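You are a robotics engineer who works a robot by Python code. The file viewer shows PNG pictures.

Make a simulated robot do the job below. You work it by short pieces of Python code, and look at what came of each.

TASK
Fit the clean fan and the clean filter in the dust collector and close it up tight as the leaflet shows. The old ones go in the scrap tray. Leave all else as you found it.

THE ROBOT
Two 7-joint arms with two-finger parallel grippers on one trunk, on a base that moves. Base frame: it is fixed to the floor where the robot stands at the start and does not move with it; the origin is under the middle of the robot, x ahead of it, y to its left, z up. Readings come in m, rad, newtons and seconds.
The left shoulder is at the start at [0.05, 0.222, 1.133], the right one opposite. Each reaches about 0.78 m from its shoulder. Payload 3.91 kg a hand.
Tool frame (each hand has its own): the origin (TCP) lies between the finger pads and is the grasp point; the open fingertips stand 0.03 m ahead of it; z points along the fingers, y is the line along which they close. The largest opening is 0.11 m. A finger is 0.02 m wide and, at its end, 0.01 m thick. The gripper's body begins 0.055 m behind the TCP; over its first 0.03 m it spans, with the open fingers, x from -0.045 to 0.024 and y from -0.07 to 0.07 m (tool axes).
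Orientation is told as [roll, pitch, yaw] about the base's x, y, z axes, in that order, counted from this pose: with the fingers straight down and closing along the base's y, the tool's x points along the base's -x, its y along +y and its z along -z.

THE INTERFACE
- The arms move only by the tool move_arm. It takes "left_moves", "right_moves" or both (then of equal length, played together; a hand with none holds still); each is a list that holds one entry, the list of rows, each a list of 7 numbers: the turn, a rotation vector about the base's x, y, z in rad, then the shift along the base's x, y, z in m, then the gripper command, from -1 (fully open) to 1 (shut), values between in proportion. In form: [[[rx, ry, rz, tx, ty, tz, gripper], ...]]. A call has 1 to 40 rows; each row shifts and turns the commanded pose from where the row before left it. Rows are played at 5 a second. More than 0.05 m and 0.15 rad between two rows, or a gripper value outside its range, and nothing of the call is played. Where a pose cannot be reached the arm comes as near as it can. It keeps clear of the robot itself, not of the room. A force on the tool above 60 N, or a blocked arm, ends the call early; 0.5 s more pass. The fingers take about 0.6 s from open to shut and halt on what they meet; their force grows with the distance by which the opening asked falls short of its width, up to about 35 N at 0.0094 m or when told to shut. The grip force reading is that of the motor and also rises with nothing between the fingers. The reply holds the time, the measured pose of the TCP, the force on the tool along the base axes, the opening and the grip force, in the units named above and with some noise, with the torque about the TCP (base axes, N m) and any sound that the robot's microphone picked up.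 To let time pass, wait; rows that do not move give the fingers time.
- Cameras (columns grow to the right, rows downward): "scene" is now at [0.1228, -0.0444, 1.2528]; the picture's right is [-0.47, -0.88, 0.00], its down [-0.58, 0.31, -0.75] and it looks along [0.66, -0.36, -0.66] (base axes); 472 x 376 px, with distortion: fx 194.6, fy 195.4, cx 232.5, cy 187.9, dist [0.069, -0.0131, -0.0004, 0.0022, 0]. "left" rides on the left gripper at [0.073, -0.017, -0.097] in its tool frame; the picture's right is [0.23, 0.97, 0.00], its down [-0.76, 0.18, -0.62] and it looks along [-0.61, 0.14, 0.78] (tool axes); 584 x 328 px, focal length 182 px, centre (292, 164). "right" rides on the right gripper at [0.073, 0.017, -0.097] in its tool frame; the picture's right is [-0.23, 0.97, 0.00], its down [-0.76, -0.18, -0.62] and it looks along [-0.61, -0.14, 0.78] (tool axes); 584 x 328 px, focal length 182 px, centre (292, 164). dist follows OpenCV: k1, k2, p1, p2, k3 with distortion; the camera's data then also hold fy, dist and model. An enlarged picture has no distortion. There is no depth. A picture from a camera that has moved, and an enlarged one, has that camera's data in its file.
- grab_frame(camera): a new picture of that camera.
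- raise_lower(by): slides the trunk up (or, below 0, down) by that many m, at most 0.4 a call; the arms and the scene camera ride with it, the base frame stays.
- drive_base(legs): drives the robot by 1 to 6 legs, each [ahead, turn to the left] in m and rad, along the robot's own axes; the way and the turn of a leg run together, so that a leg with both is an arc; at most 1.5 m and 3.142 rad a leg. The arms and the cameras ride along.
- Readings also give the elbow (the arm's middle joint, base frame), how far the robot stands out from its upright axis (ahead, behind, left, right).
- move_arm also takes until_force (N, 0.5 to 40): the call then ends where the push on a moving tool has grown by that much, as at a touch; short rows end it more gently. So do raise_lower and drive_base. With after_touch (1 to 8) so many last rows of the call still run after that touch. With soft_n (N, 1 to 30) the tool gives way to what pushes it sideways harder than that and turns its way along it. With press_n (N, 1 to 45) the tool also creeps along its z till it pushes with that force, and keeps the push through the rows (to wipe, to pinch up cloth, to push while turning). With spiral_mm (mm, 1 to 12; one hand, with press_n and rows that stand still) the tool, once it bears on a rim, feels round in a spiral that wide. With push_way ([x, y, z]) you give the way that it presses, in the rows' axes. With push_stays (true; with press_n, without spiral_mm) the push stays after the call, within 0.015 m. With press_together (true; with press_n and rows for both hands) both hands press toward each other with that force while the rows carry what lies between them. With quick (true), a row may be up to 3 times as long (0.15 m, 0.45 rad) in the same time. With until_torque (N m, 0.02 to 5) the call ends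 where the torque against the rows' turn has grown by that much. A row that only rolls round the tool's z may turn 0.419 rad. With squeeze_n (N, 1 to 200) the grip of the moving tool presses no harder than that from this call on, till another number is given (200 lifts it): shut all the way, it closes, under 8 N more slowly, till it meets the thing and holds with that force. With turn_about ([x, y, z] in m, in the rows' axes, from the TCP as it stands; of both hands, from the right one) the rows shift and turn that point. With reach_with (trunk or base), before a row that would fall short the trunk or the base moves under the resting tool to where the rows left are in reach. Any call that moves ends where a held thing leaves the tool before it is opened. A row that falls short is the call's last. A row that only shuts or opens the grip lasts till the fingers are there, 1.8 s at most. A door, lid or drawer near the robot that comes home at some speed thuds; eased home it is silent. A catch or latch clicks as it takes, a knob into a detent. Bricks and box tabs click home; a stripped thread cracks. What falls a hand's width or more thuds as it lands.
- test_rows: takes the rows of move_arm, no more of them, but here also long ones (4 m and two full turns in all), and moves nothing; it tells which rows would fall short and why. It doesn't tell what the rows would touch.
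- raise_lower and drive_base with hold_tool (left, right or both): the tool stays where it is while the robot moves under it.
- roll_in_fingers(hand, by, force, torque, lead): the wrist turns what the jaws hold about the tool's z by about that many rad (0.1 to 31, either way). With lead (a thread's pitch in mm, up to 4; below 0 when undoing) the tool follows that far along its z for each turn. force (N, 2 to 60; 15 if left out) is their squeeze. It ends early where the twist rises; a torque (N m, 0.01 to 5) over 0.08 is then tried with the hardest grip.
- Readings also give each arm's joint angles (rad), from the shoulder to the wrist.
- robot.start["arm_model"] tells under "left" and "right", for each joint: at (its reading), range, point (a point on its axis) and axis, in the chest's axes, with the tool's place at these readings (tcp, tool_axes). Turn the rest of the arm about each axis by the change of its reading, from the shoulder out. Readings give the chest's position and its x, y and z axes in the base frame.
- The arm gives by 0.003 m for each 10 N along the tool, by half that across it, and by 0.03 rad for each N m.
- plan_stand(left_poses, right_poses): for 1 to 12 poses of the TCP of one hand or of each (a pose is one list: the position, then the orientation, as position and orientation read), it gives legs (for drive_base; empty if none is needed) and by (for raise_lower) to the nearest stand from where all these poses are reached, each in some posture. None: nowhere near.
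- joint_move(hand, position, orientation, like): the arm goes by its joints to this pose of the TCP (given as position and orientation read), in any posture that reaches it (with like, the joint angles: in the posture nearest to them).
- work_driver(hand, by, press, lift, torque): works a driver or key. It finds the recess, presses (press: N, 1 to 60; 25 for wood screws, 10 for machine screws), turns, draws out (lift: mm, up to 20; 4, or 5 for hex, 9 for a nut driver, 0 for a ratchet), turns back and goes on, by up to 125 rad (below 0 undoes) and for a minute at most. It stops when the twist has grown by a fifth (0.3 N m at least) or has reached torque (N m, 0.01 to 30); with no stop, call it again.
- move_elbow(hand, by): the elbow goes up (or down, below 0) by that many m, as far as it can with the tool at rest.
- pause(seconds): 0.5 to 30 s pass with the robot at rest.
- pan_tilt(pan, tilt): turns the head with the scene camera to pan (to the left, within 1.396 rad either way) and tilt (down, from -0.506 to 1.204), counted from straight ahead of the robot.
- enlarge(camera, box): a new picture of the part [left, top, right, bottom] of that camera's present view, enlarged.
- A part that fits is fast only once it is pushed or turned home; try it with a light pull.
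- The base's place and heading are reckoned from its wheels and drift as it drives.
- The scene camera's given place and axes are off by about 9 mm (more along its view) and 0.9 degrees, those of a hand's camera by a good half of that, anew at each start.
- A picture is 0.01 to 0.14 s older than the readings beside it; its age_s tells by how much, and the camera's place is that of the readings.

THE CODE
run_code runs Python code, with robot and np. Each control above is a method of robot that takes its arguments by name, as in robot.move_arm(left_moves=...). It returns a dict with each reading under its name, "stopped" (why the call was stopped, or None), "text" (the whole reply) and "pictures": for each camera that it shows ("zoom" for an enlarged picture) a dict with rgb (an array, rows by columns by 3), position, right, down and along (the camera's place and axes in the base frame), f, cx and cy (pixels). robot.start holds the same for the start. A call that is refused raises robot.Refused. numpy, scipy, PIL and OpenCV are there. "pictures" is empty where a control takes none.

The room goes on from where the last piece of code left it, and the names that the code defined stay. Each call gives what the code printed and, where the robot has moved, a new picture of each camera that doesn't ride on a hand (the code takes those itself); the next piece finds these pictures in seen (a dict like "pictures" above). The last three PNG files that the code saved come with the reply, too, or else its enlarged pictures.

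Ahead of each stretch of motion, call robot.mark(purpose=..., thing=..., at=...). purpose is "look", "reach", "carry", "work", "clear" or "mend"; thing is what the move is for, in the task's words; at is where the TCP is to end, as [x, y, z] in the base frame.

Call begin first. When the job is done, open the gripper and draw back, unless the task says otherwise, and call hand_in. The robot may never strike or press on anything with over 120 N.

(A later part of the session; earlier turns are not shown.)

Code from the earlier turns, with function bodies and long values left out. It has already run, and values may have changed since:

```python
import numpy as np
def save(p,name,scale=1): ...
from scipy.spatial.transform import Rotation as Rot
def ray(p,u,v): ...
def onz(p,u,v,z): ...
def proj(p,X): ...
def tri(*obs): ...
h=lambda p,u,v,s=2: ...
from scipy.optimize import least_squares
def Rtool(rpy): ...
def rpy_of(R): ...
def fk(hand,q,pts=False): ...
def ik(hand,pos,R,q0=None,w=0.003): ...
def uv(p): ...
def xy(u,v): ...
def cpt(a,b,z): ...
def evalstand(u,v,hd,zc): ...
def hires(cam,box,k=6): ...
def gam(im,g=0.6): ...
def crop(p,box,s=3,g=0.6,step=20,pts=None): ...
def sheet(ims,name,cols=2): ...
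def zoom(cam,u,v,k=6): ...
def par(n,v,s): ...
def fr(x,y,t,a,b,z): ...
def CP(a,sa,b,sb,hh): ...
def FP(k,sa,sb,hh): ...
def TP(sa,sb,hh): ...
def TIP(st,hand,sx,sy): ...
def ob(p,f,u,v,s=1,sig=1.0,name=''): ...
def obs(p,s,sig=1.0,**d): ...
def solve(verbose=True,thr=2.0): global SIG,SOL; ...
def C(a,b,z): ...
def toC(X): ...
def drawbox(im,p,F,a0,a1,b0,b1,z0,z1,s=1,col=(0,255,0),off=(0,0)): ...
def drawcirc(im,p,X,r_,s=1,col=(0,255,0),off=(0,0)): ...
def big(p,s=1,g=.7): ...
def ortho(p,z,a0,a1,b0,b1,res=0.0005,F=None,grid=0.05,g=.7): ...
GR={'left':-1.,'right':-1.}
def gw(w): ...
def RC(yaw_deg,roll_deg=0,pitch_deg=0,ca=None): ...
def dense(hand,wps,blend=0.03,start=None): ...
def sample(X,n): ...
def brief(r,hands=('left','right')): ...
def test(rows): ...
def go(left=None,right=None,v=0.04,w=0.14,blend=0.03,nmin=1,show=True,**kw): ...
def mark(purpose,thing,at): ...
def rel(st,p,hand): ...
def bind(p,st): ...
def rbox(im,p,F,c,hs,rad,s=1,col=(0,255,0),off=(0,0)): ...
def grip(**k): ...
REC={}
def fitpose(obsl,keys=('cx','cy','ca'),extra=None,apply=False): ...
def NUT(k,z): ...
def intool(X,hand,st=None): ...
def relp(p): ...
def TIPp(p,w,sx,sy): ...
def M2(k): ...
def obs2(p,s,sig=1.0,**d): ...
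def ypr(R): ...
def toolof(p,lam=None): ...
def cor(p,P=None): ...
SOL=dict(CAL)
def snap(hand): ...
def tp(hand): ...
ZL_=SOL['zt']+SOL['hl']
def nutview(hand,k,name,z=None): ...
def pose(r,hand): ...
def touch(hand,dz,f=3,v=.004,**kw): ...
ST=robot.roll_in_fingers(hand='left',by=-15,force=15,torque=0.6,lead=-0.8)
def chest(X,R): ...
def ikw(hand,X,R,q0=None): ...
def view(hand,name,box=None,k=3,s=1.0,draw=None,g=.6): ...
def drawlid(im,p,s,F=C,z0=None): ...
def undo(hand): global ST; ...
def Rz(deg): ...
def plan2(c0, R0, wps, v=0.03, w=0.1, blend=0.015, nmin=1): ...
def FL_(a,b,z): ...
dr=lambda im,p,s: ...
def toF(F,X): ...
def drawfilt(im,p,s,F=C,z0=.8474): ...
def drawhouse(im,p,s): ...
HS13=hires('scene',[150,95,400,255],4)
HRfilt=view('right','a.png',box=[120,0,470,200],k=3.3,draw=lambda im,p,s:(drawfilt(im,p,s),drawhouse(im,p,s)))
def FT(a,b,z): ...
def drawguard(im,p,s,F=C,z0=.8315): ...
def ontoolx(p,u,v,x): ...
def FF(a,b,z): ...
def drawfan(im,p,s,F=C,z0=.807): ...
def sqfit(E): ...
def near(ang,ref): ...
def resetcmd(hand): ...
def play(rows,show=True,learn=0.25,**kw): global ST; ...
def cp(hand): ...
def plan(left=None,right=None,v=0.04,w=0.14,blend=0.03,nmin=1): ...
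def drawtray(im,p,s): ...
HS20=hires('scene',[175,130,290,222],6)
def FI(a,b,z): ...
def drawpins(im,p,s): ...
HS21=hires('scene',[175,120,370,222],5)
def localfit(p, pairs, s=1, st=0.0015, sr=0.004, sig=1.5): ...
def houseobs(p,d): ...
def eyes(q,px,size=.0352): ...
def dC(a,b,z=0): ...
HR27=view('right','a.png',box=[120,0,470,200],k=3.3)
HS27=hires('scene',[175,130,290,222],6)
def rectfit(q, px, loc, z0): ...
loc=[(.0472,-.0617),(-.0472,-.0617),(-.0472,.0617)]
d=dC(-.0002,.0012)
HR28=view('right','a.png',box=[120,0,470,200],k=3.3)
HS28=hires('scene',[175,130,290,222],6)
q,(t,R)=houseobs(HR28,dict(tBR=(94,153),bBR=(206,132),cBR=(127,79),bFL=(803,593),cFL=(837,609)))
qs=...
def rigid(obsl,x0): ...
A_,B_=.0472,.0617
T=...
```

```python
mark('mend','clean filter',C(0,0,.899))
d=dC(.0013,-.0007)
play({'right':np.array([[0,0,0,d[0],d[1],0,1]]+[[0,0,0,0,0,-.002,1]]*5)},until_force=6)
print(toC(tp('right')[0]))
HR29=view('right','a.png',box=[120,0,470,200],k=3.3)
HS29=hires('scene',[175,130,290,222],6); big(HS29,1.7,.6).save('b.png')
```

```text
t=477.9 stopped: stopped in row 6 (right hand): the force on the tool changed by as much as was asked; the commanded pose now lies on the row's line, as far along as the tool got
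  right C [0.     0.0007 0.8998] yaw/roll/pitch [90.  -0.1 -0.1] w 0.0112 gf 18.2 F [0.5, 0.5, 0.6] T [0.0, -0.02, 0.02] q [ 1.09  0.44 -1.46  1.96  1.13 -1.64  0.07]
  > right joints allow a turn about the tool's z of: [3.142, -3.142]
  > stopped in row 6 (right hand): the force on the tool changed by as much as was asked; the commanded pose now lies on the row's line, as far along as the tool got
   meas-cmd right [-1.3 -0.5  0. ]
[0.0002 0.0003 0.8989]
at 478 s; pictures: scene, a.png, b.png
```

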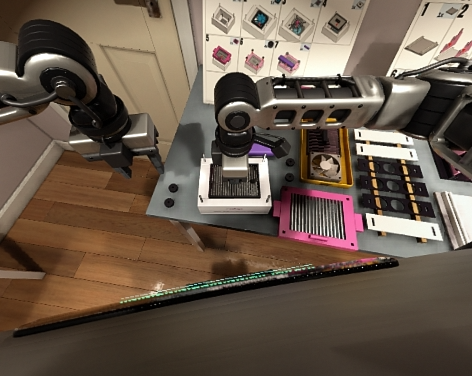

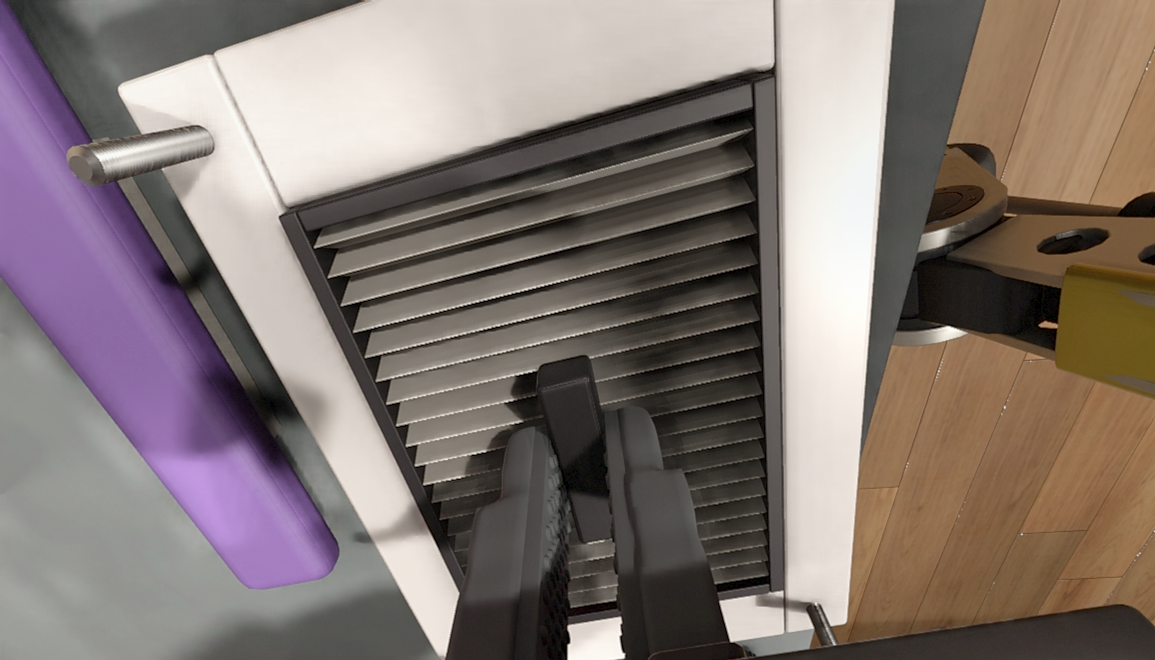

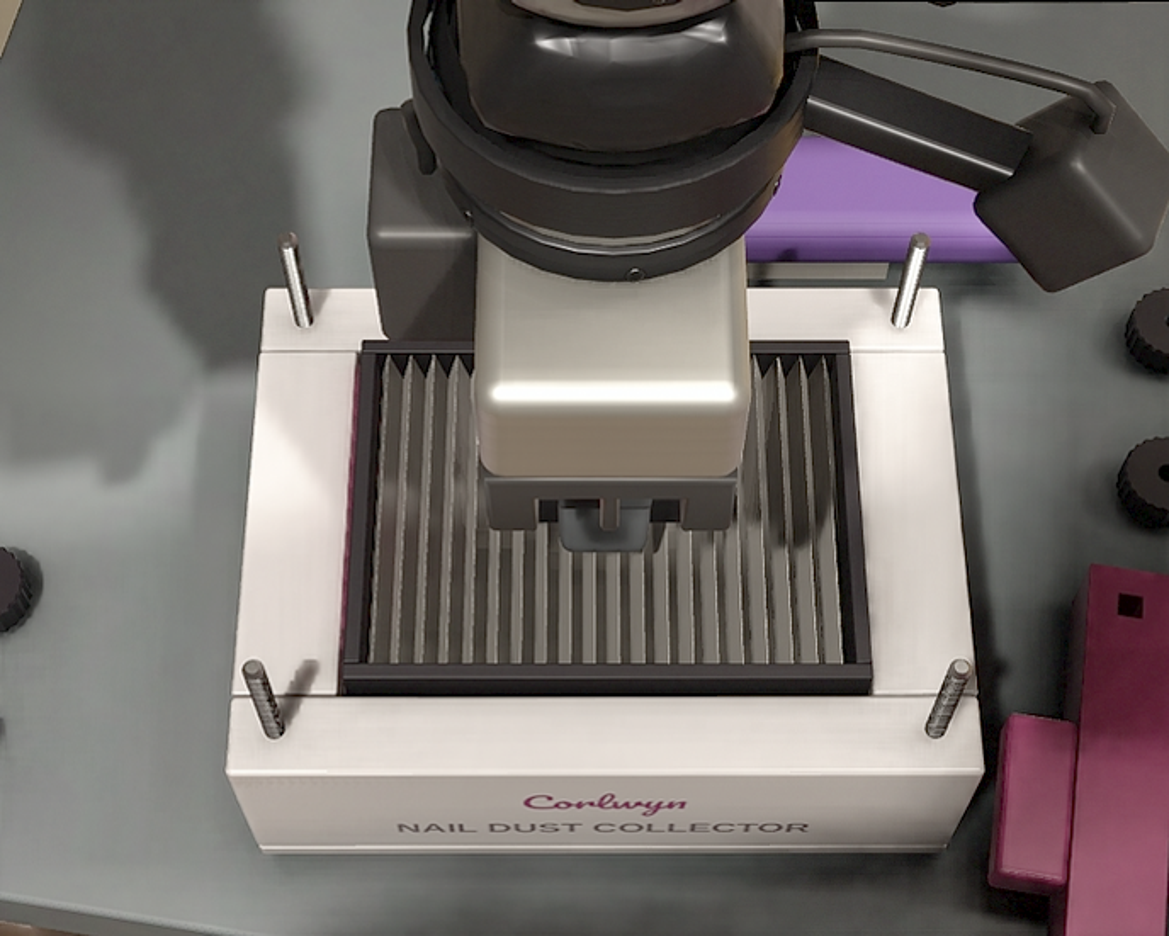

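```python
mark('clear','clean filter',C(0,0,.95))
grip(right=gw(.03),show=False)
qs=cor(HS21); LH=[(.057,.0771),(.057,-.0771),(-.057,-.0771)]
qs=cor(HS13); x=rectfit(qs,np.array([(658,452),(947,497),(966,711),(646,656)])/1.2,[(.057,.0771),(.057,-.0771),(-.057,-.0771),(-.057,.0771)],.8246)
E=np.array([onz(qs,u/1.2,v/1.2,.8246) for u,v in[(658,452),(947,497),(966,711),(646,656)]]); cl=E.mean(0); e=E[0]+E[3]-E[1]-E[2]; al=np.arctan2(e[1],e[0])-np.pi/2; print(toC(cl),np.degrees(al-SOL['ca']))
def FL2(a,b,z): return fr(cl[0],cl[1],al,a,b,z)
RLe=RC(270,ca=al); RRe=RC(90,20,ca=al); PRe=FL2(0,-.1005,.8105)-.03*RRe[:,2]; PLe=FL2(0,.0995,.8462)
PR,RR=cp('right')
mark('reach','both ears of the lid',PRe)
rows=plan(left=[(C(-.03,.12,.96),RC(225),gw(.056)),(FL2(0,.11,.95),RLe),(FL2(0,.0995,.93),RLe),(FL2(0,.0995,.895),RLe)],
          right=[(np.r_[PR[:2],.955],RR),(C(-.04,-.18,.95),RC(85,12),gw(.05)),(PRe-.075*RRe[:,2],RRe,gw(.056)),(PRe-.035*RRe[:,2],RRe)],v=.04,blend=.012); test(rows)
pl=cp('left')[0]+np.cumsum(rows['left'][:,3:6],0); pr=PR+np.cumsum(rows['right'][:,3:6],0)
for a_,b_ in zip(pl,pr): print(toC(a_),toC(b_),np.linalg.norm((a_-b_)[:2]).round(3))
```

```text
centre [-0.0763 -0.2037  0.8213] yaw -9.98 res [-0.1  0.2 -0.   0.2  0.3 -0.2 -0.2 -0.3]
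[-0.0774 -0.2023  0.8246] -9.982368773938992
14 rows: every row is in reach
[-0.0209  0.1843  0.9594] [0.0015 0.0009 0.9134] 0.185
[-0.0226  0.1725  0.9595] [0.0015 0.0009 0.945 ] 0.173
[-0.0245  0.159   0.9596] [-0.0044 -0.0245  0.9543] 0.185
[-0.0264  0.1455  0.9597] [-0.0124 -0.0597  0.9533] 0.206
[-0.0283  0.132   0.9599] [-0.0205 -0.0949  0.9524] 0.227
[-0.0306  0.1156  0.9598] [-0.0286 -0.1301  0.9514] 0.246
[-0.0354  0.0794  0.9581] [-0.0366 -0.1653  0.9504] 0.245
[-0.0402  0.0428  0.9564] [-0.0475 -0.1991  0.945 ] 0.242
[-0.0451  0.0062  0.9547] [-0.0602 -0.2319  0.9365] 0.239
[-0.0499 -0.0304  0.953 ] [-0.073  -0.2647  0.9279] 0.235
[-0.0548 -0.067   0.9513] [-0.0858 -0.2975  0.9194] 0.233
[-0.0591 -0.0985  0.9411] [-0.0985 -0.3301  0.9107] 0.235
[-0.0601 -0.1043  0.9098] [-0.0995 -0.3281  0.8855] 0.227
[-0.0601 -0.1043  0.895 ] [-0.0987 -0.3231  0.8716] 0.222
at 478 s; pictures: scene
```

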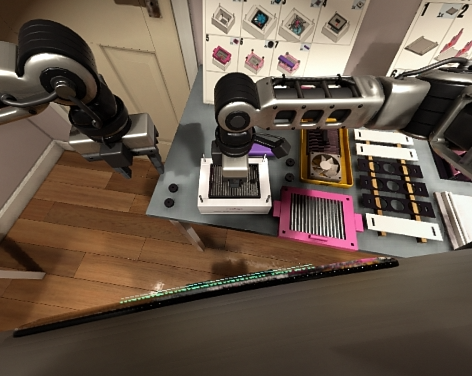

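```python
play(rows)
dr=lambda im,p,s:drawlid(im,p,s,FL2,.8246)
HL30=view('left','a.png',k=4,draw=dr); HR30=view('right','b.png',k=4,draw=dr)
HS30=hires('scene',[175,130,290,222],6); big(HS30,1.3,.6).save('c.png')
```

```text
t=481.7 stopped: None
  left C [-0.0582 -0.1046  0.8937] yaw/roll/pitch [-100.3   -0.2    0.2] w 0.0557 gf 0.1 F [0.2, -0.4, 0.2] T [-0.02, -0.02, -0.01] q [ 1.02 -0.2  -1.55  1.58 -2.1   1.69  2.97]
  right C [-0.0991 -0.322   0.8731] yaw/roll/pitch [79.6 19.6 -3.4] w 0.056 gf 0.0 F [-0.5, -0.3, 0.0] T [0.02, 0.03, -0.02] q [ 0.72  1.89 -1.62  2.31  1.48 -0.53 -0.94]
  > left joints allow a turn about the tool's z of: [6.109, -0.349]
  > right joints allow a turn about the tool's z of: [3.84, -2.094]
   meas-cmd left [ 0.7 -0.9 -1.5]
   meas-cmd right [-0.1  0.6  0.5]
at 482 s; pictures: scene, a.png, b.png, c.png
```

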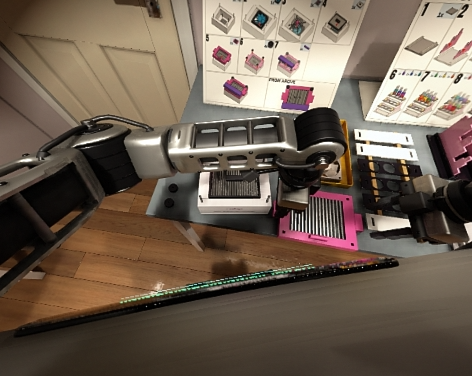

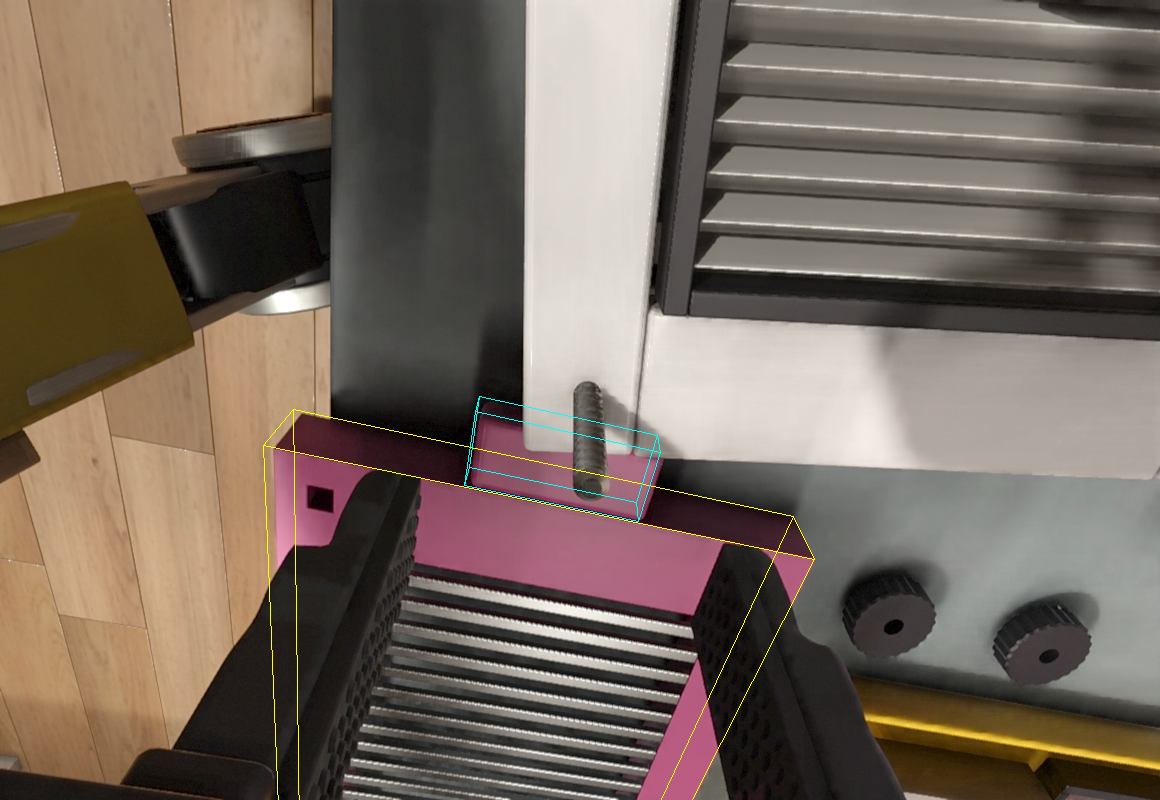

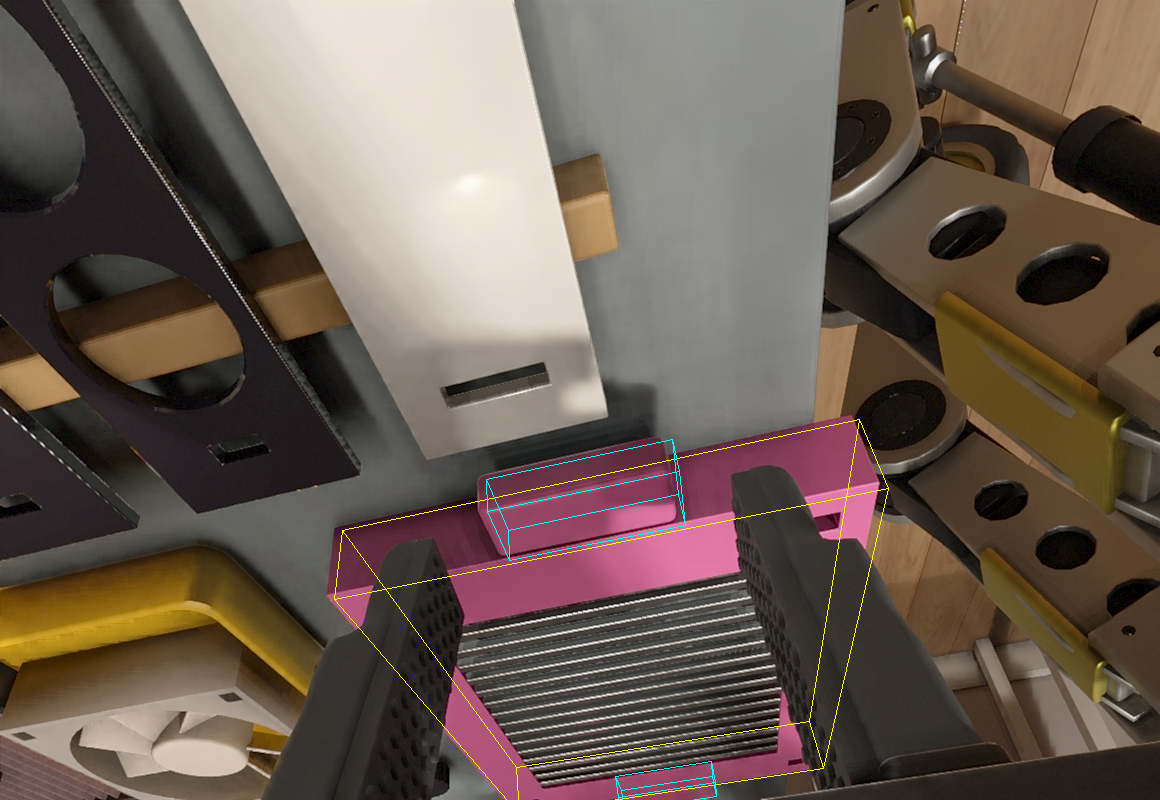

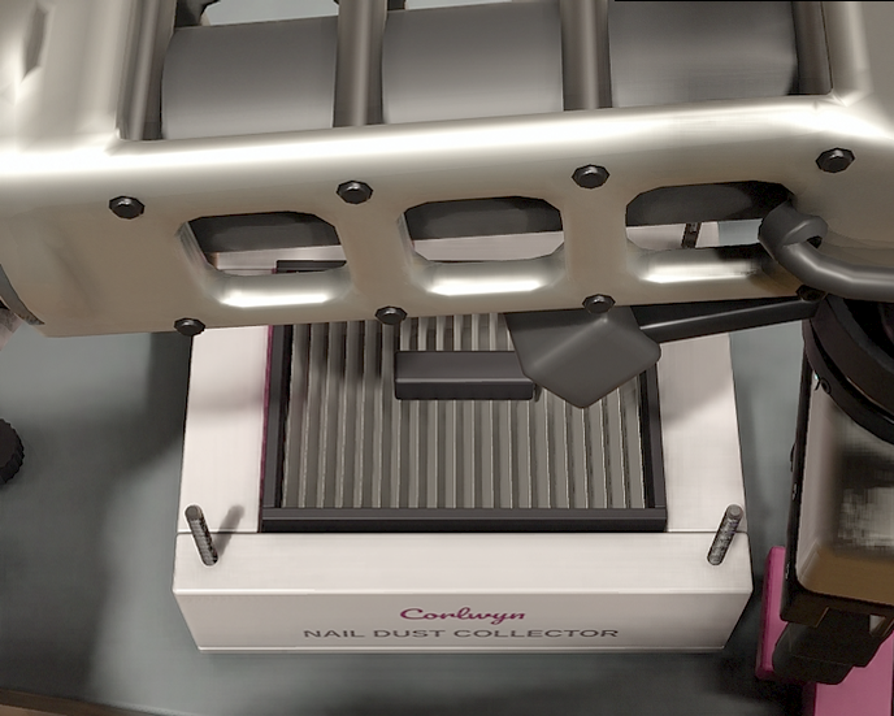

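```python
cl=FL2(.0013,-.0007,.8246)
PRe=FL2(0,-.1003,.8105)-.03*RRe[:,2]; PLe=FL2(0,.0998,.8462)
mark('reach','both ears of the lid',PRe)
go(left=[(PLe,RLe,gw(.055))],right=[(PRe,RRe,gw(.055))],v=.012,until_force=6)
if not ST['stopped']:
    grip(left=1,right=1,squeeze_n=30)
for hd in('left','right'): print(toF(FL2,tp(hd)[0]))
HL31=view('left','a.png',k=4,draw=dr); HR31=view('right','b.png',k=4,draw=dr)
```

```text
t=484.1 stopped: None
  left C [-0.0579 -0.1034  0.8453] yaw/roll/pitch [-100.    -0.3   -0.2] w 0.0557 gf 0.0 F [0.5, 0.3, -0.7] T [0.01, -0.02, 0.01] q [ 0.96 -0.18 -1.62  1.51 -2.17  1.59  2.94]
  right C [-0.095  -0.3124  0.8374] yaw/roll/pitch [79.6 19.6 -3.4] w 0.0552 gf 0.0 F [0.0, 1.5, -0.5] T [0.0, 0.0, -0.02] q [ 0.69  1.76 -1.66  2.25  1.32 -0.48 -0.79]
  > left joints allow a turn about the tool's z of: [6.109, -0.349]
  > right joints allow a turn about the tool's z of: [3.84, -2.269]
   meas-cmd left [-0.  -0.1 -1. ]
   meas-cmd right [ 0.1 -0.6 -1. ]
t=485.1 stopped: None
  left C [-0.0572 -0.104   0.8478] yaw/roll/pitch [-100.    -0.3   -0.2] w 0.0435 gf 27.7 F [0.6, 0.3, -0.2] T [-0.02, -0.04, 0.0] q [ 0.96 -0.18 -1.62  1.51 -2.17  1.6   2.94]
  right C [-0.095  -0.3125  0.8374] yaw/roll/pitch [79.6 19.6 -3.5] w 0.0437 gf 27.8 F [-0.5, -0.3, 0.4] T [0.04, -0.06, -0.02] q [ 0.69  1.76 -1.66  2.25  1.32 -0.48 -0.79]
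  > left_mean force: [-0.06, -0.01, 0.05]
  > right_mean force: [0.35, -0.37, 0.09]
  > left joints allow a turn about the tool's z of: [6.109, -0.349]
  > right joints allow a turn about the tool's z of: [3.84, -2.269]
   meas-cmd left [ 0.6 -0.8  1.5]
   meas-cmd right [ 0.1 -0.7 -1. ]
[0.0007 0.1005 0.8473]
[ 0.0009 -0.1107  0.8372]
at 485 s; pictures: scene, a.png, b.png
```

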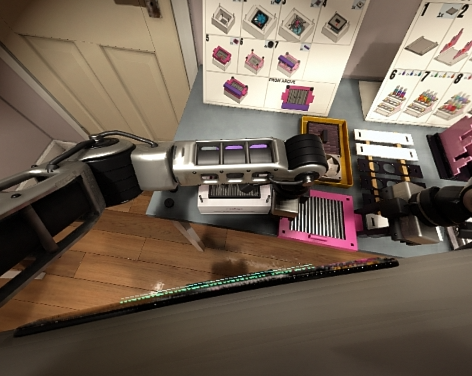

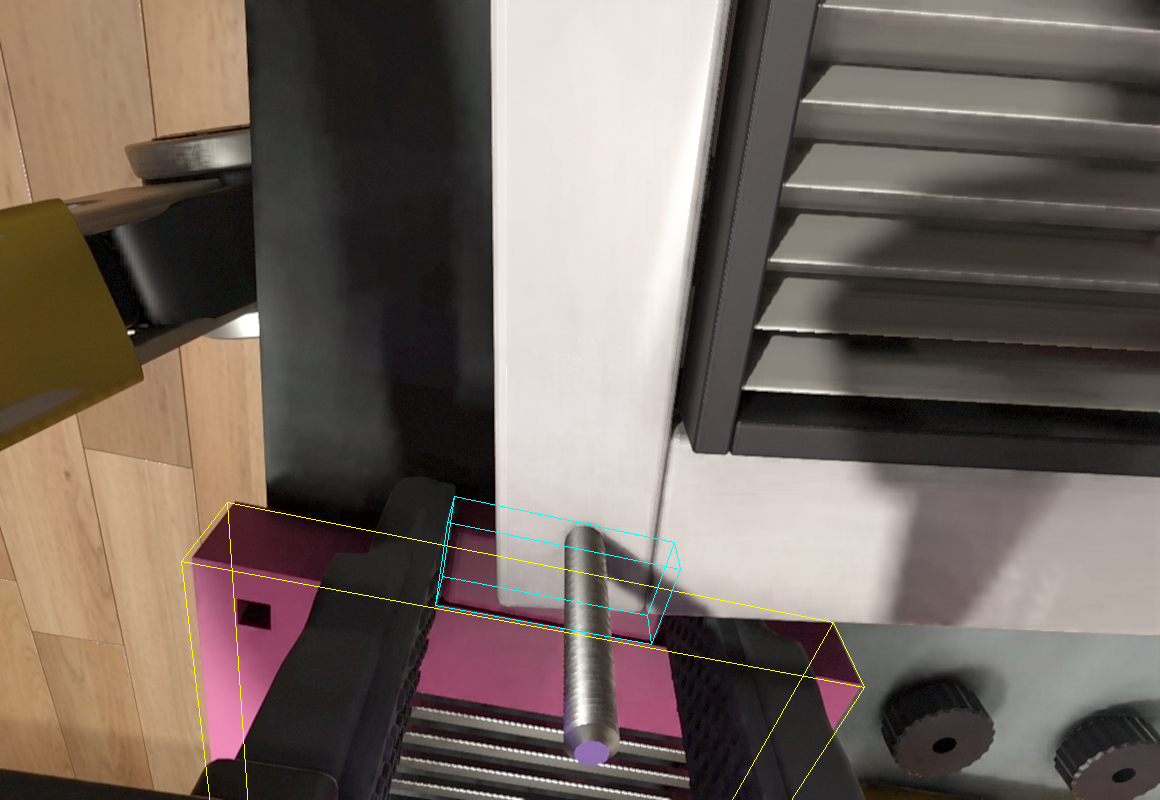

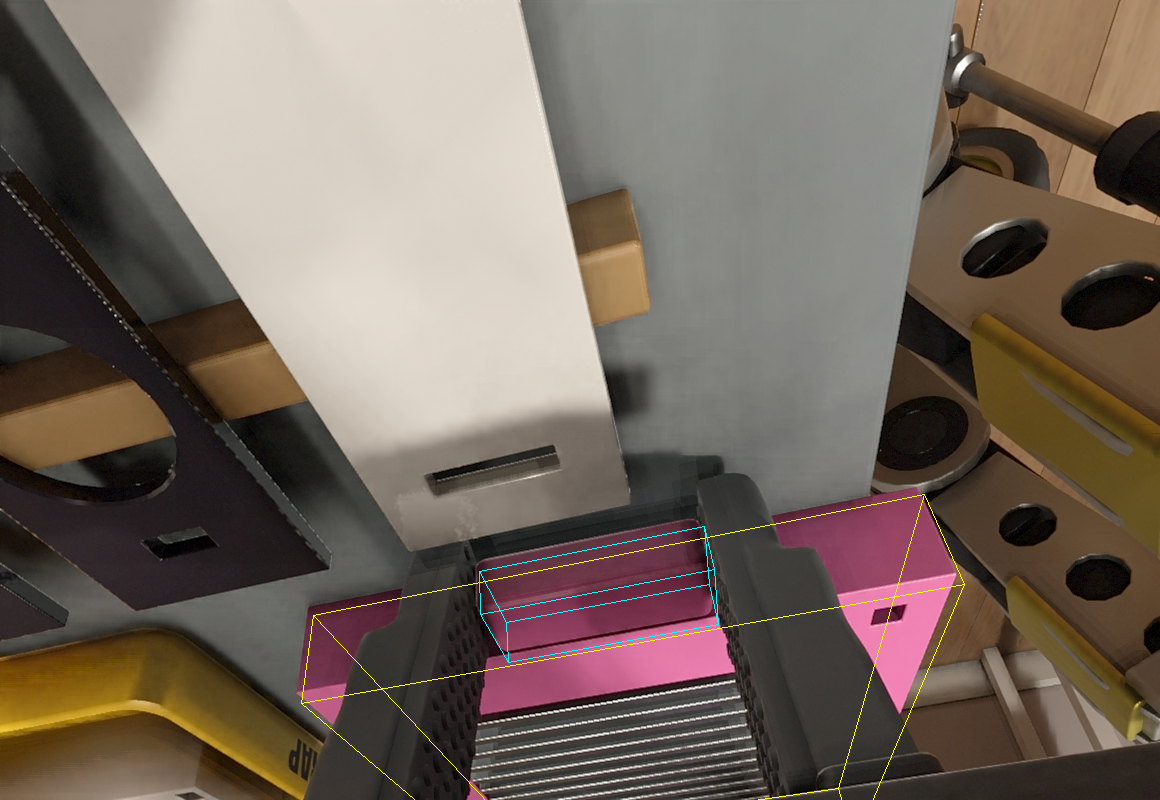

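```python
c0=FL2(.0005,0,.8246); dA=np.degrees(SOL['ca']-al)
rows=plan2(c0,np.eye(3),[(c0+[0,0,.07],None),(C(-.064,-.205,ZL_+.047),Rz(0)),(C(-.03,-.11,ZL_+.05),Rz(3)),(C(0,0,ZL_+.05),Rz(dA)),(C(0,0,ZL_+.045),Rz(dA))],v=.028,blend=.012)
mark('carry','lid',C(0,-.111,.942))
test(rows); play(rows)
HL32=view('left','a.png',k=4); HR32=view('right','b.png',k=4)
HS32=hires('scene',[175,120,300,222],6); big(HS32,1.6,.6).save('c.png')
```

```text
14 rows: every row is in reach
t=488.3 stopped: None
  left C [0.0011 0.1006 0.9492] yaw/roll/pitch [-90.   -0.2  -0.3] w 0.0435 gf 27.2 F [0.2, -1.3, -0.8] T [0.06, -0.03, 0.11] q [ 1.09  0.44 -1.29  1.98 -1.95  1.79  2.85]
  right C [-0.0014 -0.1108  0.9402] yaw/roll/pitch [89.8 19.3  0.2] w 0.0437 gf 27.1 F [0.1, 0.7, -1.6] T [-0.16, 0.05, -0.11] q [ 0.95  1.08 -1.23  2.3   1.3  -1.26 -0.26]
  > left joints allow a turn about the tool's z of: [5.934, -0.175]
  > right joints allow a turn about the tool's z of: [3.316, -2.793]
   meas-cmd left [ 0.4 -0.8 -0.2]
   meas-cmd right [-0.9 -0.4 -0.9]
at 488 s; pictures: scene, a.png, b.png, c.png
```

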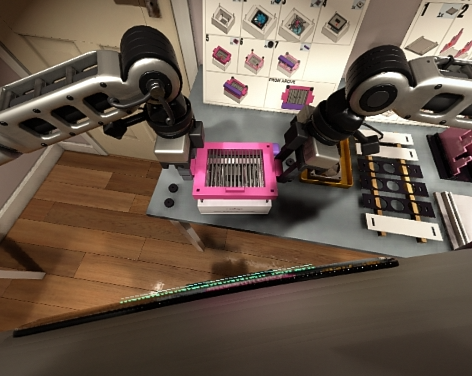

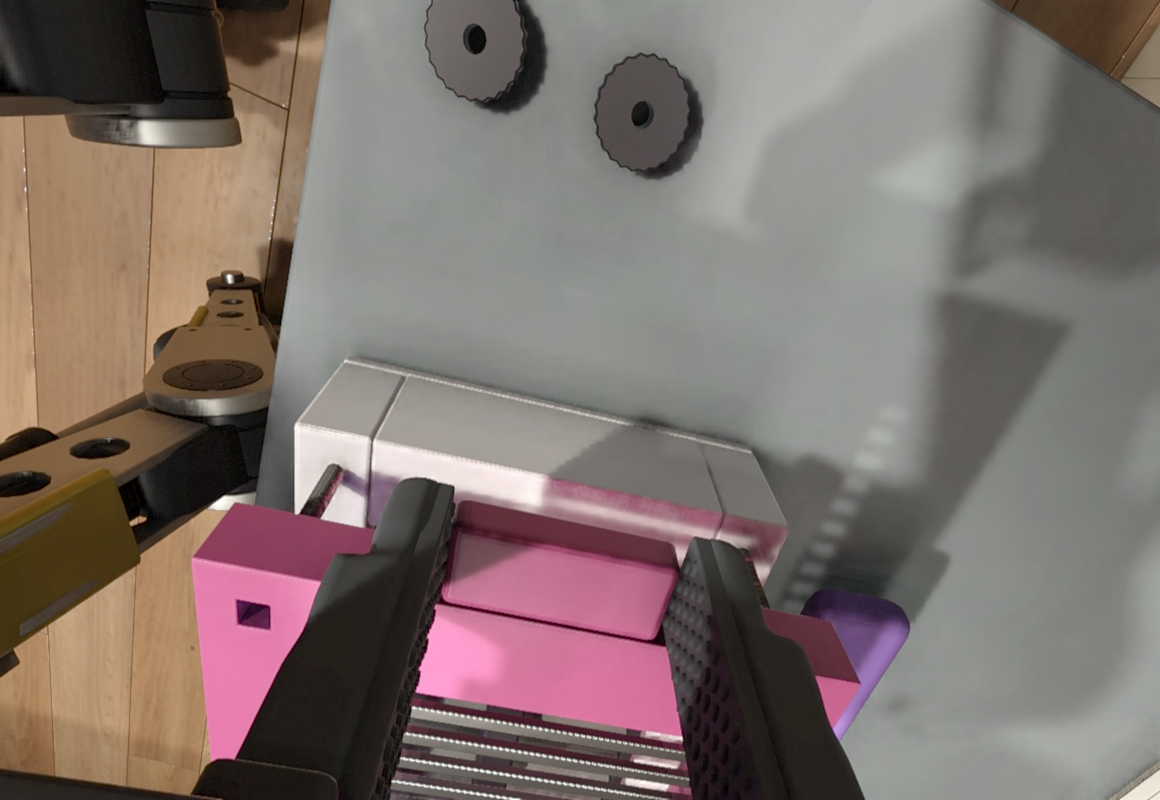

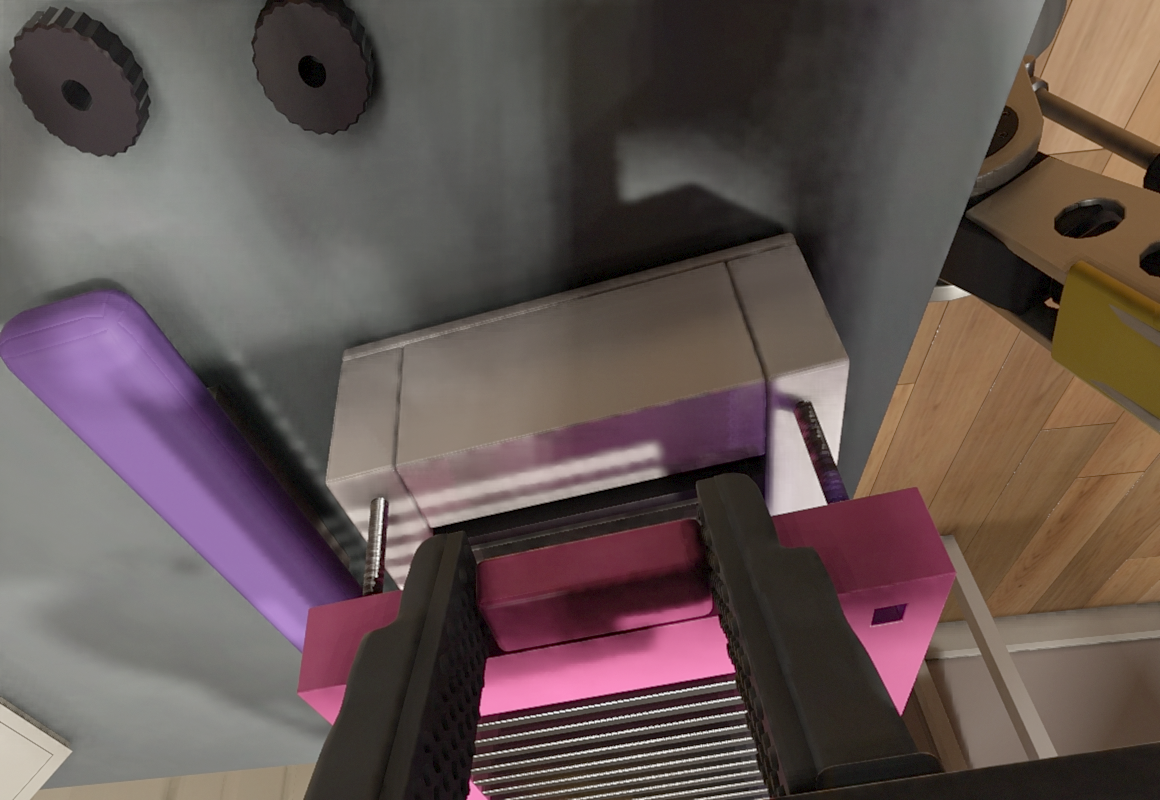

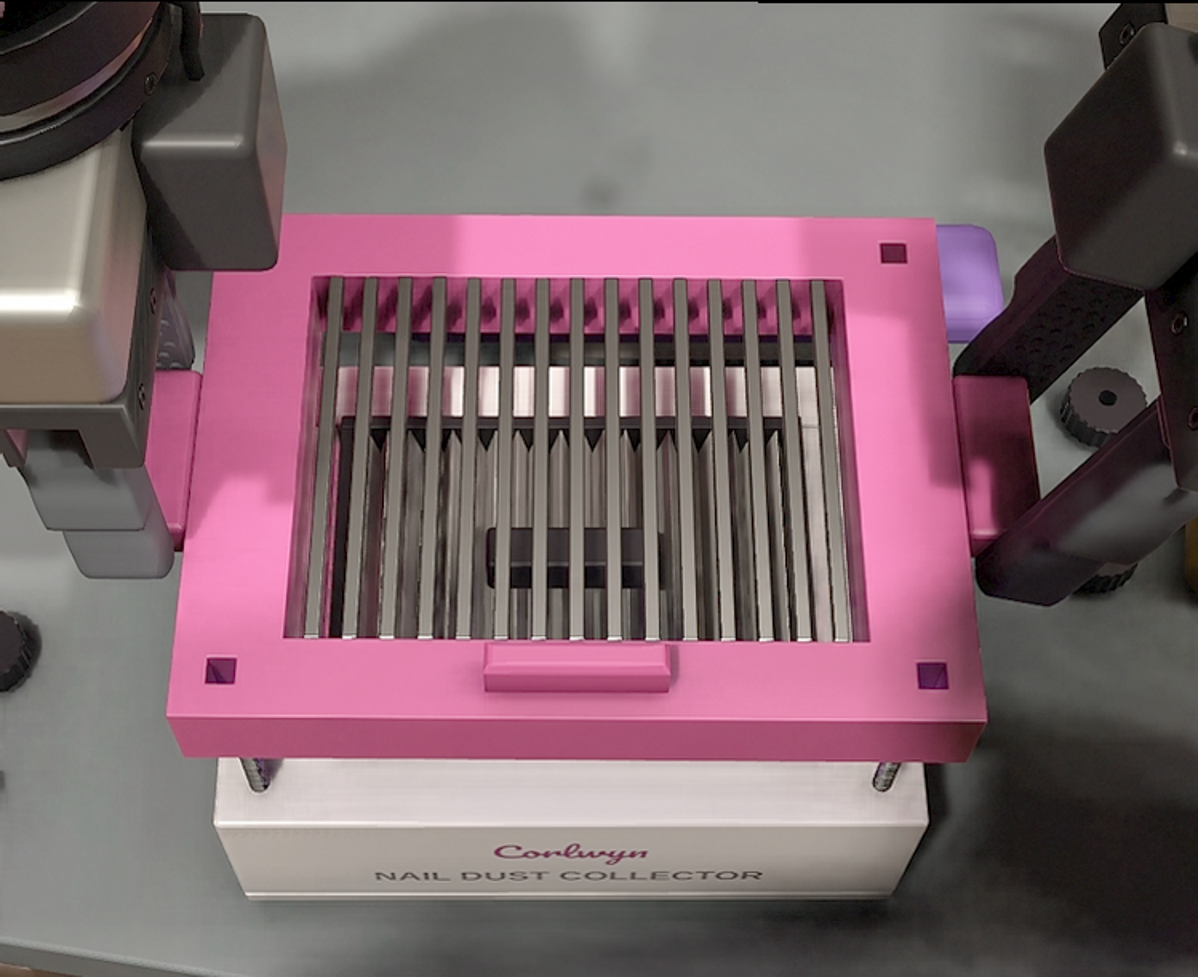

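```python
HA,HB=.0678,.0875; ZT=SOL['zt']
def HC(k,z): return C(HA*(1 if k[0]=='B' else -1),HB*(1 if k[1]=='L' else -1),z)
qL,tl=localfit(HL32,[(HC('FL',ZT),(346,359)),(HC('BL',ZT),(752,449)),(HC('FL',.8594),(294,424)),(HC('BL',.8594),(788,527)),(NUT('FL',.8594),(336,471))])
qR,tr=localfit(HR32,[(HC('BR',ZT),(344,350)),(HC('FR',ZT),(793,233)),(HC('BR',.8594),(326,483)),(HC('FR',.8594),(850,358)),(NUT('BR',.8594),(380,503)),(NUT('FR',.8594),(805,407))])
qS,_=localfit(HS32,[(HC('FL',.8594),(213,826)),(HC('FR',.8594),(930,828)),(HC('FL',ZT),(247,899)),(HC('FR',ZT),(891,899)),(NUT('FL',.8594),(260,783)),(NUT('FR',.8594),(885,783))],1.6,st=.0005,sr=.001)
def LC(k,z): return (HA*(1 if k[0]=='B' else -1),HB*(1 if k[1]=='L' else -1),z)
def LHo(k,z=0): return (SOL['na']*(1 if k[0]=='B' else -1),SOL['nb']*(1 if k[1]=='L' else -1),z)
oL=[(qL,1,LC('FL',-.0233),(235,503)),(qL,1,LC('FL',0),(192,558)),(qL,1,LC('BL',-.0233),(829,618)),(qL,1,LC('BL',0),(860,683)),(qL,1,LHo('FL'),(253,614))]
oR=[(qR,1,LC('BR',-.0233),(308,608)),(qR,1,LC('BR',0),(298,693)),(qR,1,LC('FR',-.0233),(917,487)),(qR,1,LC('FR',0),(956,573)),(qR,1,LHo('FR'),(888,614))]
oS=[(qS,1.6,LC('FL',0),(166,717)),(qS,1.6,LC('FR',0),(987,722)),(qS,1.6,LC('FL',-.0233),(183,757)),(qS,1.6,LC('FR',-.0233),(968,762)),(qS,1.6,LHo('FL'),(220,671)),(qS,1.6,LHo('FR'),(932,676)),(qS,1.6,LHo('BR'),(893,253)),(qS,1.6,LC('BR',0),(933,218))]
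for o in(oL+oR+oS,oL+oR):
    T=rigid(o,[0,0,.927,0,0,0])
    for k in('FL','BL','FR','BR'): print('  ',k,((T(LHo(k,-.0233))-toC(NUT(k,.8955)))*1000).round(1))
```

```text
local corr mm [-0.12 -0.79  0.84] deg [ 0.21  0.04 -0.18] res px [ 1.4 -2.5 -2.7 -1.9 -0.1  1.2  1.3  2.5 -0.3  0.2]
local corr mm [ 0.96  0.2  -0.65] deg [-0.19  0.09 -0.08] res px [ 0.2 -0.9 -0.6 -1.4 -0.1  1.   1.3  2.8  0.8 -0.9 -1.8 -1.2]
local corr mm [ 0.25 -0.08 -0.08] deg [-0.01 -0.01  0.  ] res px [ 1.1 -1.4 -0.5 -2.3  0.9  1.3 -0.3  1.5  0.1  0.1 -1.1  0.4]
pos [-0.0006 -0.0007  0.9244] rot deg [-0.07  0.15 -0.39] res [ 0.4 -2.  -0.9  0.3 -0.8  0.9 -0.9 -0.2  0.  -0.5  3.  -0.9  1.1  1.1 -1.4 -1.8  0.   0.3  1.   0.   1.  -2.4 -0.3 -2.2  2.2 -0.3 -1.9 -0.2  0.4 -1.7  1.
 -2.   0.6 -0.7 -0.  -0.5]
   FL [-0.1 -0.4  5.6]
   BL [-0.1 -1.1  5.3]
   FR [-1.2 -0.4  5.8]
   BR [-1.2 -1.1  5.5]
pos [-0.0005 -0.0008  0.9244] rot deg [-0.12  0.24 -0.37] res [ 0.8 -1.1 -0.3  1.2 -0.8  0.9 -0.7 -0.2  0.6  0.3  2.2 -0.9  0.2  1.2 -1.6 -1.3 -0.4  1.1  0.4  0.7]
   FL [-0.1 -0.5  5.7]
   BL [-0.1 -1.2  5.2]
   FR [-1.  -0.5  6. ]
   BR [-1.1 -1.2  5.6]
at 488 s; pictures: none, as the robot has not moved
```

```python
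def both(steps,c0):
    rows={}
    for hd in('left','right'):
        p=cp(hd)[0]; c=c0.copy(); R_=[]
        for da,db,dz,yaw in steps:
            d=dC(da,db,dz); pn=c+d+Rz(yaw)@(p-c); R_.append(np.r_[0,0,np.radians(yaw),pn-p,GR[hd]]); p=pn; c=c+d
        rows[hd]=np.array(R_)
    return rows
mark('work','lid',C(0,-.111,.897))
play(both([(.0006,.0007,-.002,.38)]+[(0,0,-.003,0)]*3+[(0,0,-.005,0)]*7,C(0,0,.924)),until_force=6)
HS33=hires('scene',[175,120,300,222],6); big(HS33,1.6,.6).save('c.png')
```

```text
t=491.2 stopped: stopped in row 11 (left hand): the force on the tool changed by as much as was asked; the commanded pose now lies on the row's line, as far along as the tool got
  left C [0.0012 0.1032 0.9078] yaw/roll/pitch [-89.8  -0.2  -0.4] w 0.0435 gf 27.6 F [-1.1, -0.6, 0.9] T [-0.02, -0.06, 0.01] q [ 1.03  0.45 -1.35  1.94 -2.04  1.7   2.82]
  right C [ 0.0005 -0.1099  0.897 ] yaw/roll/pitch [90.5 19.7  0.1] w 0.0437 gf 27.6 F [1.6, -0.4, -2.1] T [-0.23, 0.13, -0.23] q [ 0.86  1.05 -1.28  2.23  1.19 -1.18 -0.3 ]
  > left joints allow a turn about the tool's z of: [5.934, -0.349]
  > right joints allow a turn about the tool's z of: [3.84, -2.793]
  > stopped in row 11 (left hand): the force on the tool changed by as much as was asked; the commanded pose now lies on the row's line, as far along as the tool got
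   meas-cmd left [0.8 1.  0. ]
   meas-cmd right [-0.3 -0.2 -0. ]
at 491 s; pictures: scene, c.png
```

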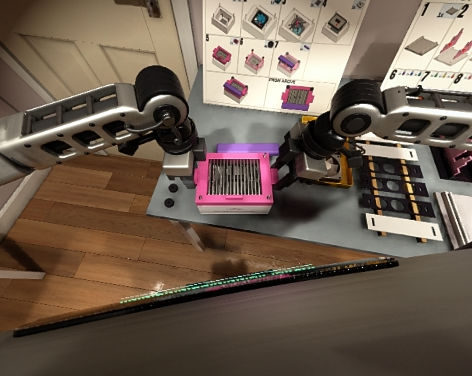

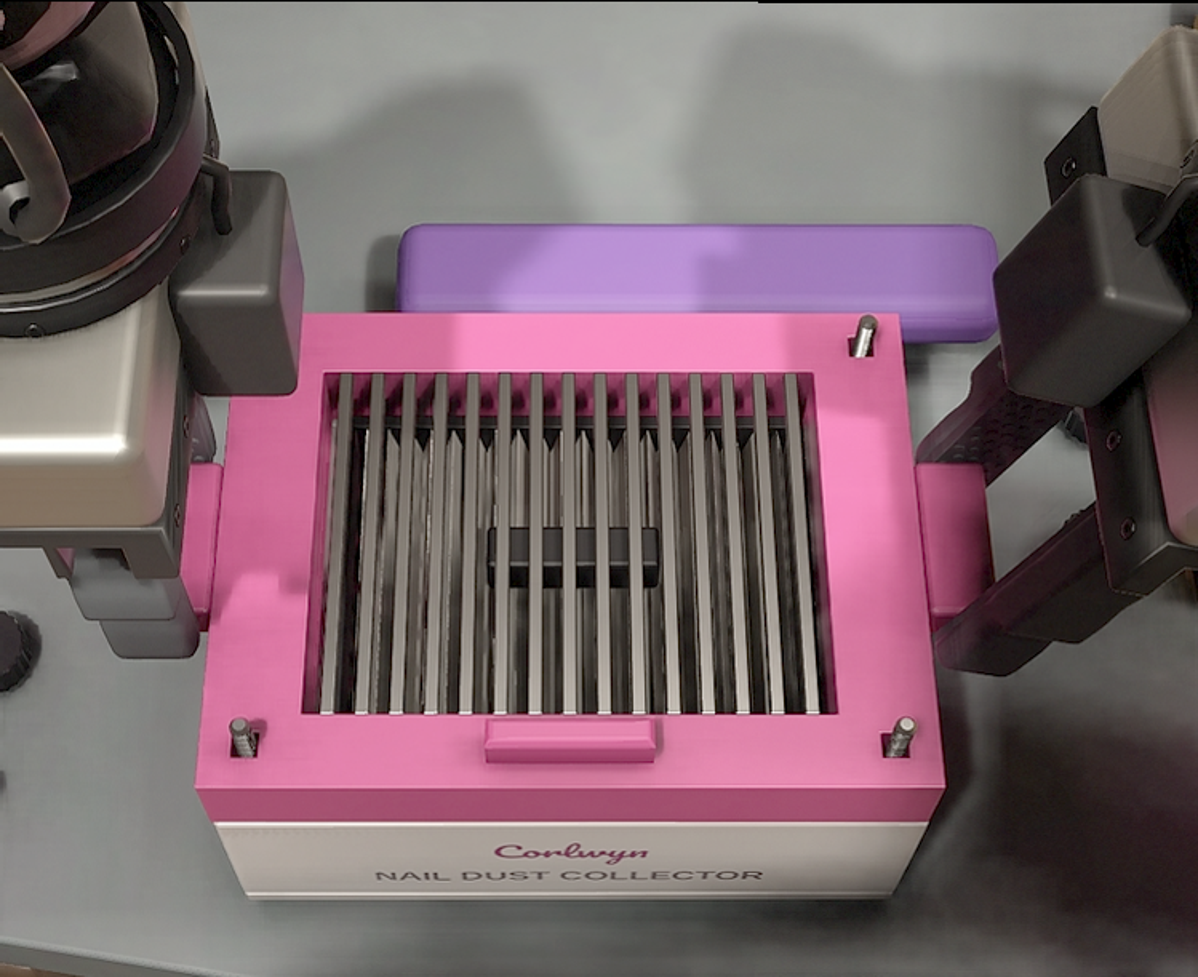

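```python
NS={'FR':(.0382,-.1571),'BR':(.0881,-.1653),'FL':(-.0385,.1722),'BL':(.0045,.1674)}
mark('clear','lid',cp('right')[0]+[0,0,.03])
grip(right=gw(.055),show=False)
PR,RR=cp('right'); a,b=NS['FR']
mark('reach','front right nut',C(a,b,.858))
go(right=[(PR-.035*RR[:,2]+[0,0,.005],RR),(C(a-.005,b,.92),RC(90,5),gw(.04)),(C(a,b,.89),RC(90),gw(.038)),(C(a,b,.858),RC(90))],v=.03,blend=.012)
ZNT=ZT+.013
def tabnut(hand,k,name):
    X=C(*NS[k],ZNT); p=snap(hand); u,v=proj(cor(p),X)[0]
    Z=bind(zoom(hand,u,v,5),ST); im=big(Z,2,.45); drawcirc(im,Z,X,.012,2,(255,0,0)); drawcirc(im,Z,X,.0025,2,(255,0,0)); im.save(name); return Z
Z=tabnut('right','FR','a.png'); print(ST['chest position'])
```

```text
t=493.5 stopped: None
  right C [ 0.0381 -0.1548  0.8592] yaw/roll/pitch [90.2  0.1  0.3] w 0.0387 gf 0.1 F [0.3, 0.8, -0.1] T [-0.02, 0.01, 0.0] q [ 0.92  0.94 -1.36  2.03  1.09 -1.45 -0.33]
  > right joints allow a turn about the tool's z of: [3.84, -2.793]
   meas-cmd right [0.5 1.5 0.7]
[0.2147, -0.4088, 1.2064]
at 494 s; pictures: scene, a.png
```

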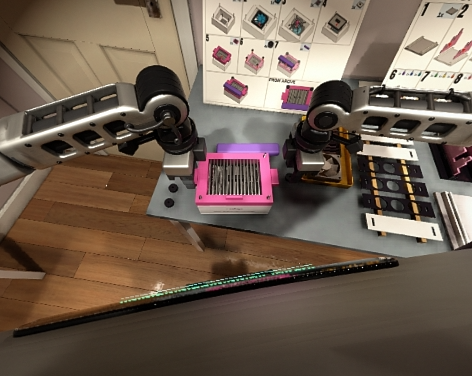

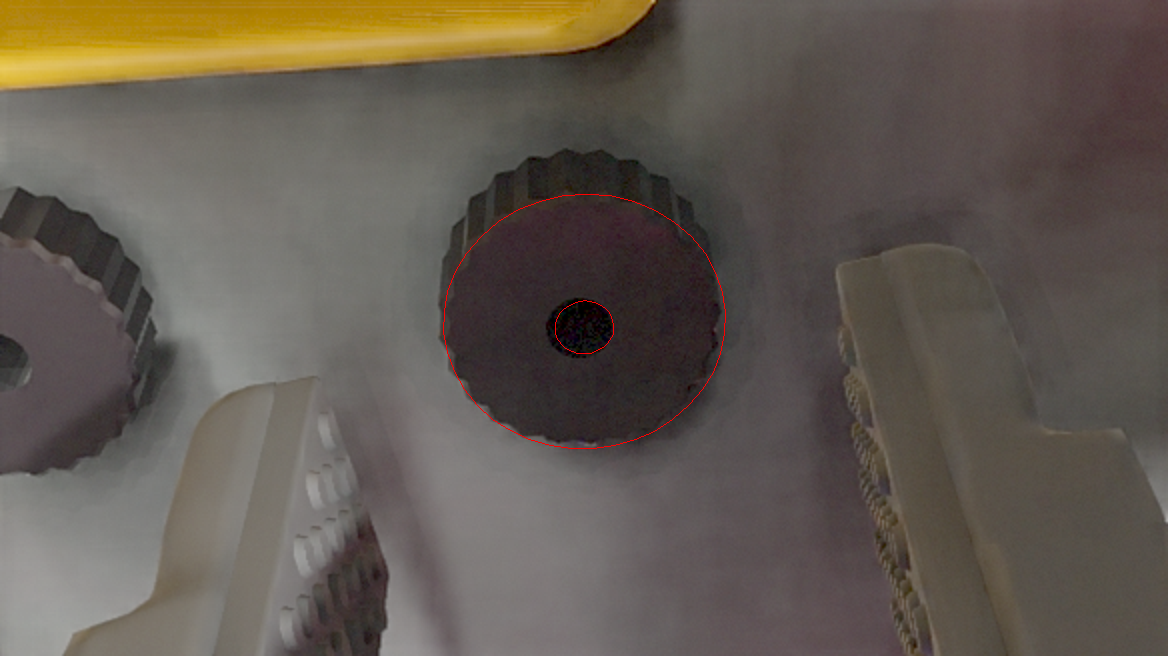

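```python
def picknut(hand,k,px,yaw,via,yaw2,name='a.png'):
    X=onz(cor(Z),px[0]/2,px[1]/2,ZNT); print('nut',toC(X)); tgt=np.r_[X[:2],.835]
    nm={'F':'front','B':'back'}[k[0]]+' '+{'L':'left','R':'right'}[k[1]]+' nut'
    mark('reach',nm,tgt)
    go(**{hand:[(tgt,RC(yaw),gw(.032))]},v=.012,show=False)
    grip(**{hand:1},squeeze_n=15)
    t,R=tp(hand); REC['dz'+k]=t[2]-ZT; print('picked at',toC(t))
    P,R=cp(hand); zh=.918+REC['dz'+k]
    mark('carry',nm,NUT(k,zh))
    go(**{hand:[(np.r_[P[:2],zh-.005],R)]+via+[(NUT(k,zh+.008),RC(yaw2)),(NUT(k,zh),RC(yaw2))]},v=.035,blend=.015)
    p=snap(hand); u,v=proj(cor(p),NUT(k,.905))[0]
    Zn=bind(zoom(hand,u,v,4),ST); im=big(Zn,2,.5); drawcirc(im,Zn,NUT(k,.8955),.0014,2,(255,0,0)); drawcirc(im,Zn,NUT(k,ZL_),.002,2,(0,255,0))
    t,R=toolof(Zn); drawcirc(im,Zn,t+R[:,2]*(REC['dz'+k]-.013),.0026,2,(0,255,255)); im.save(name); return Zn
Zn=picknut('right','FR',(580,327),90,[],115)
```

```text
nut [ 0.0386 -0.1573  0.8146]
t=495.2 stopped: None
  right C [ 0.0393 -0.1562  0.8369] yaw/roll/pitch [90.2  0.2  0.2] w 0.0219 gf 13.6 F [-0.8, -0.3, -0.3] T [-0.05, -0.02, -0.01] q [ 0.88  0.92 -1.38  1.98  1.05 -1.4  -0.35]
  > left_mean force: [-0.14, 0.06, 0.22]
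  > right_mean force: [0.18, -0.25, -0.15]
  > right joints allow a turn about the tool's z of: [4.014, -2.793]
   meas-cmd right [0.3 0.2 1.1]
picked at [ 0.0391 -0.1568  0.8369]
t=497.4 stopped: None
  right C [-0.0586 -0.076   0.9554] yaw/roll/pitch [115.3   0.   -0.1] w 0.0219 gf 13.4 F [0.2, -0.2, -0.3] T [0.01, 0.0, 0.02] q [ 1.1   0.7  -1.37  2.39  1.24 -1.75 -0.23]
  > right joints allow a turn about the tool's z of: [3.316, -2.793]
   meas-cmd right [-1.3  0.5  1.6]
at 497 s; pictures: scene, a.png
```

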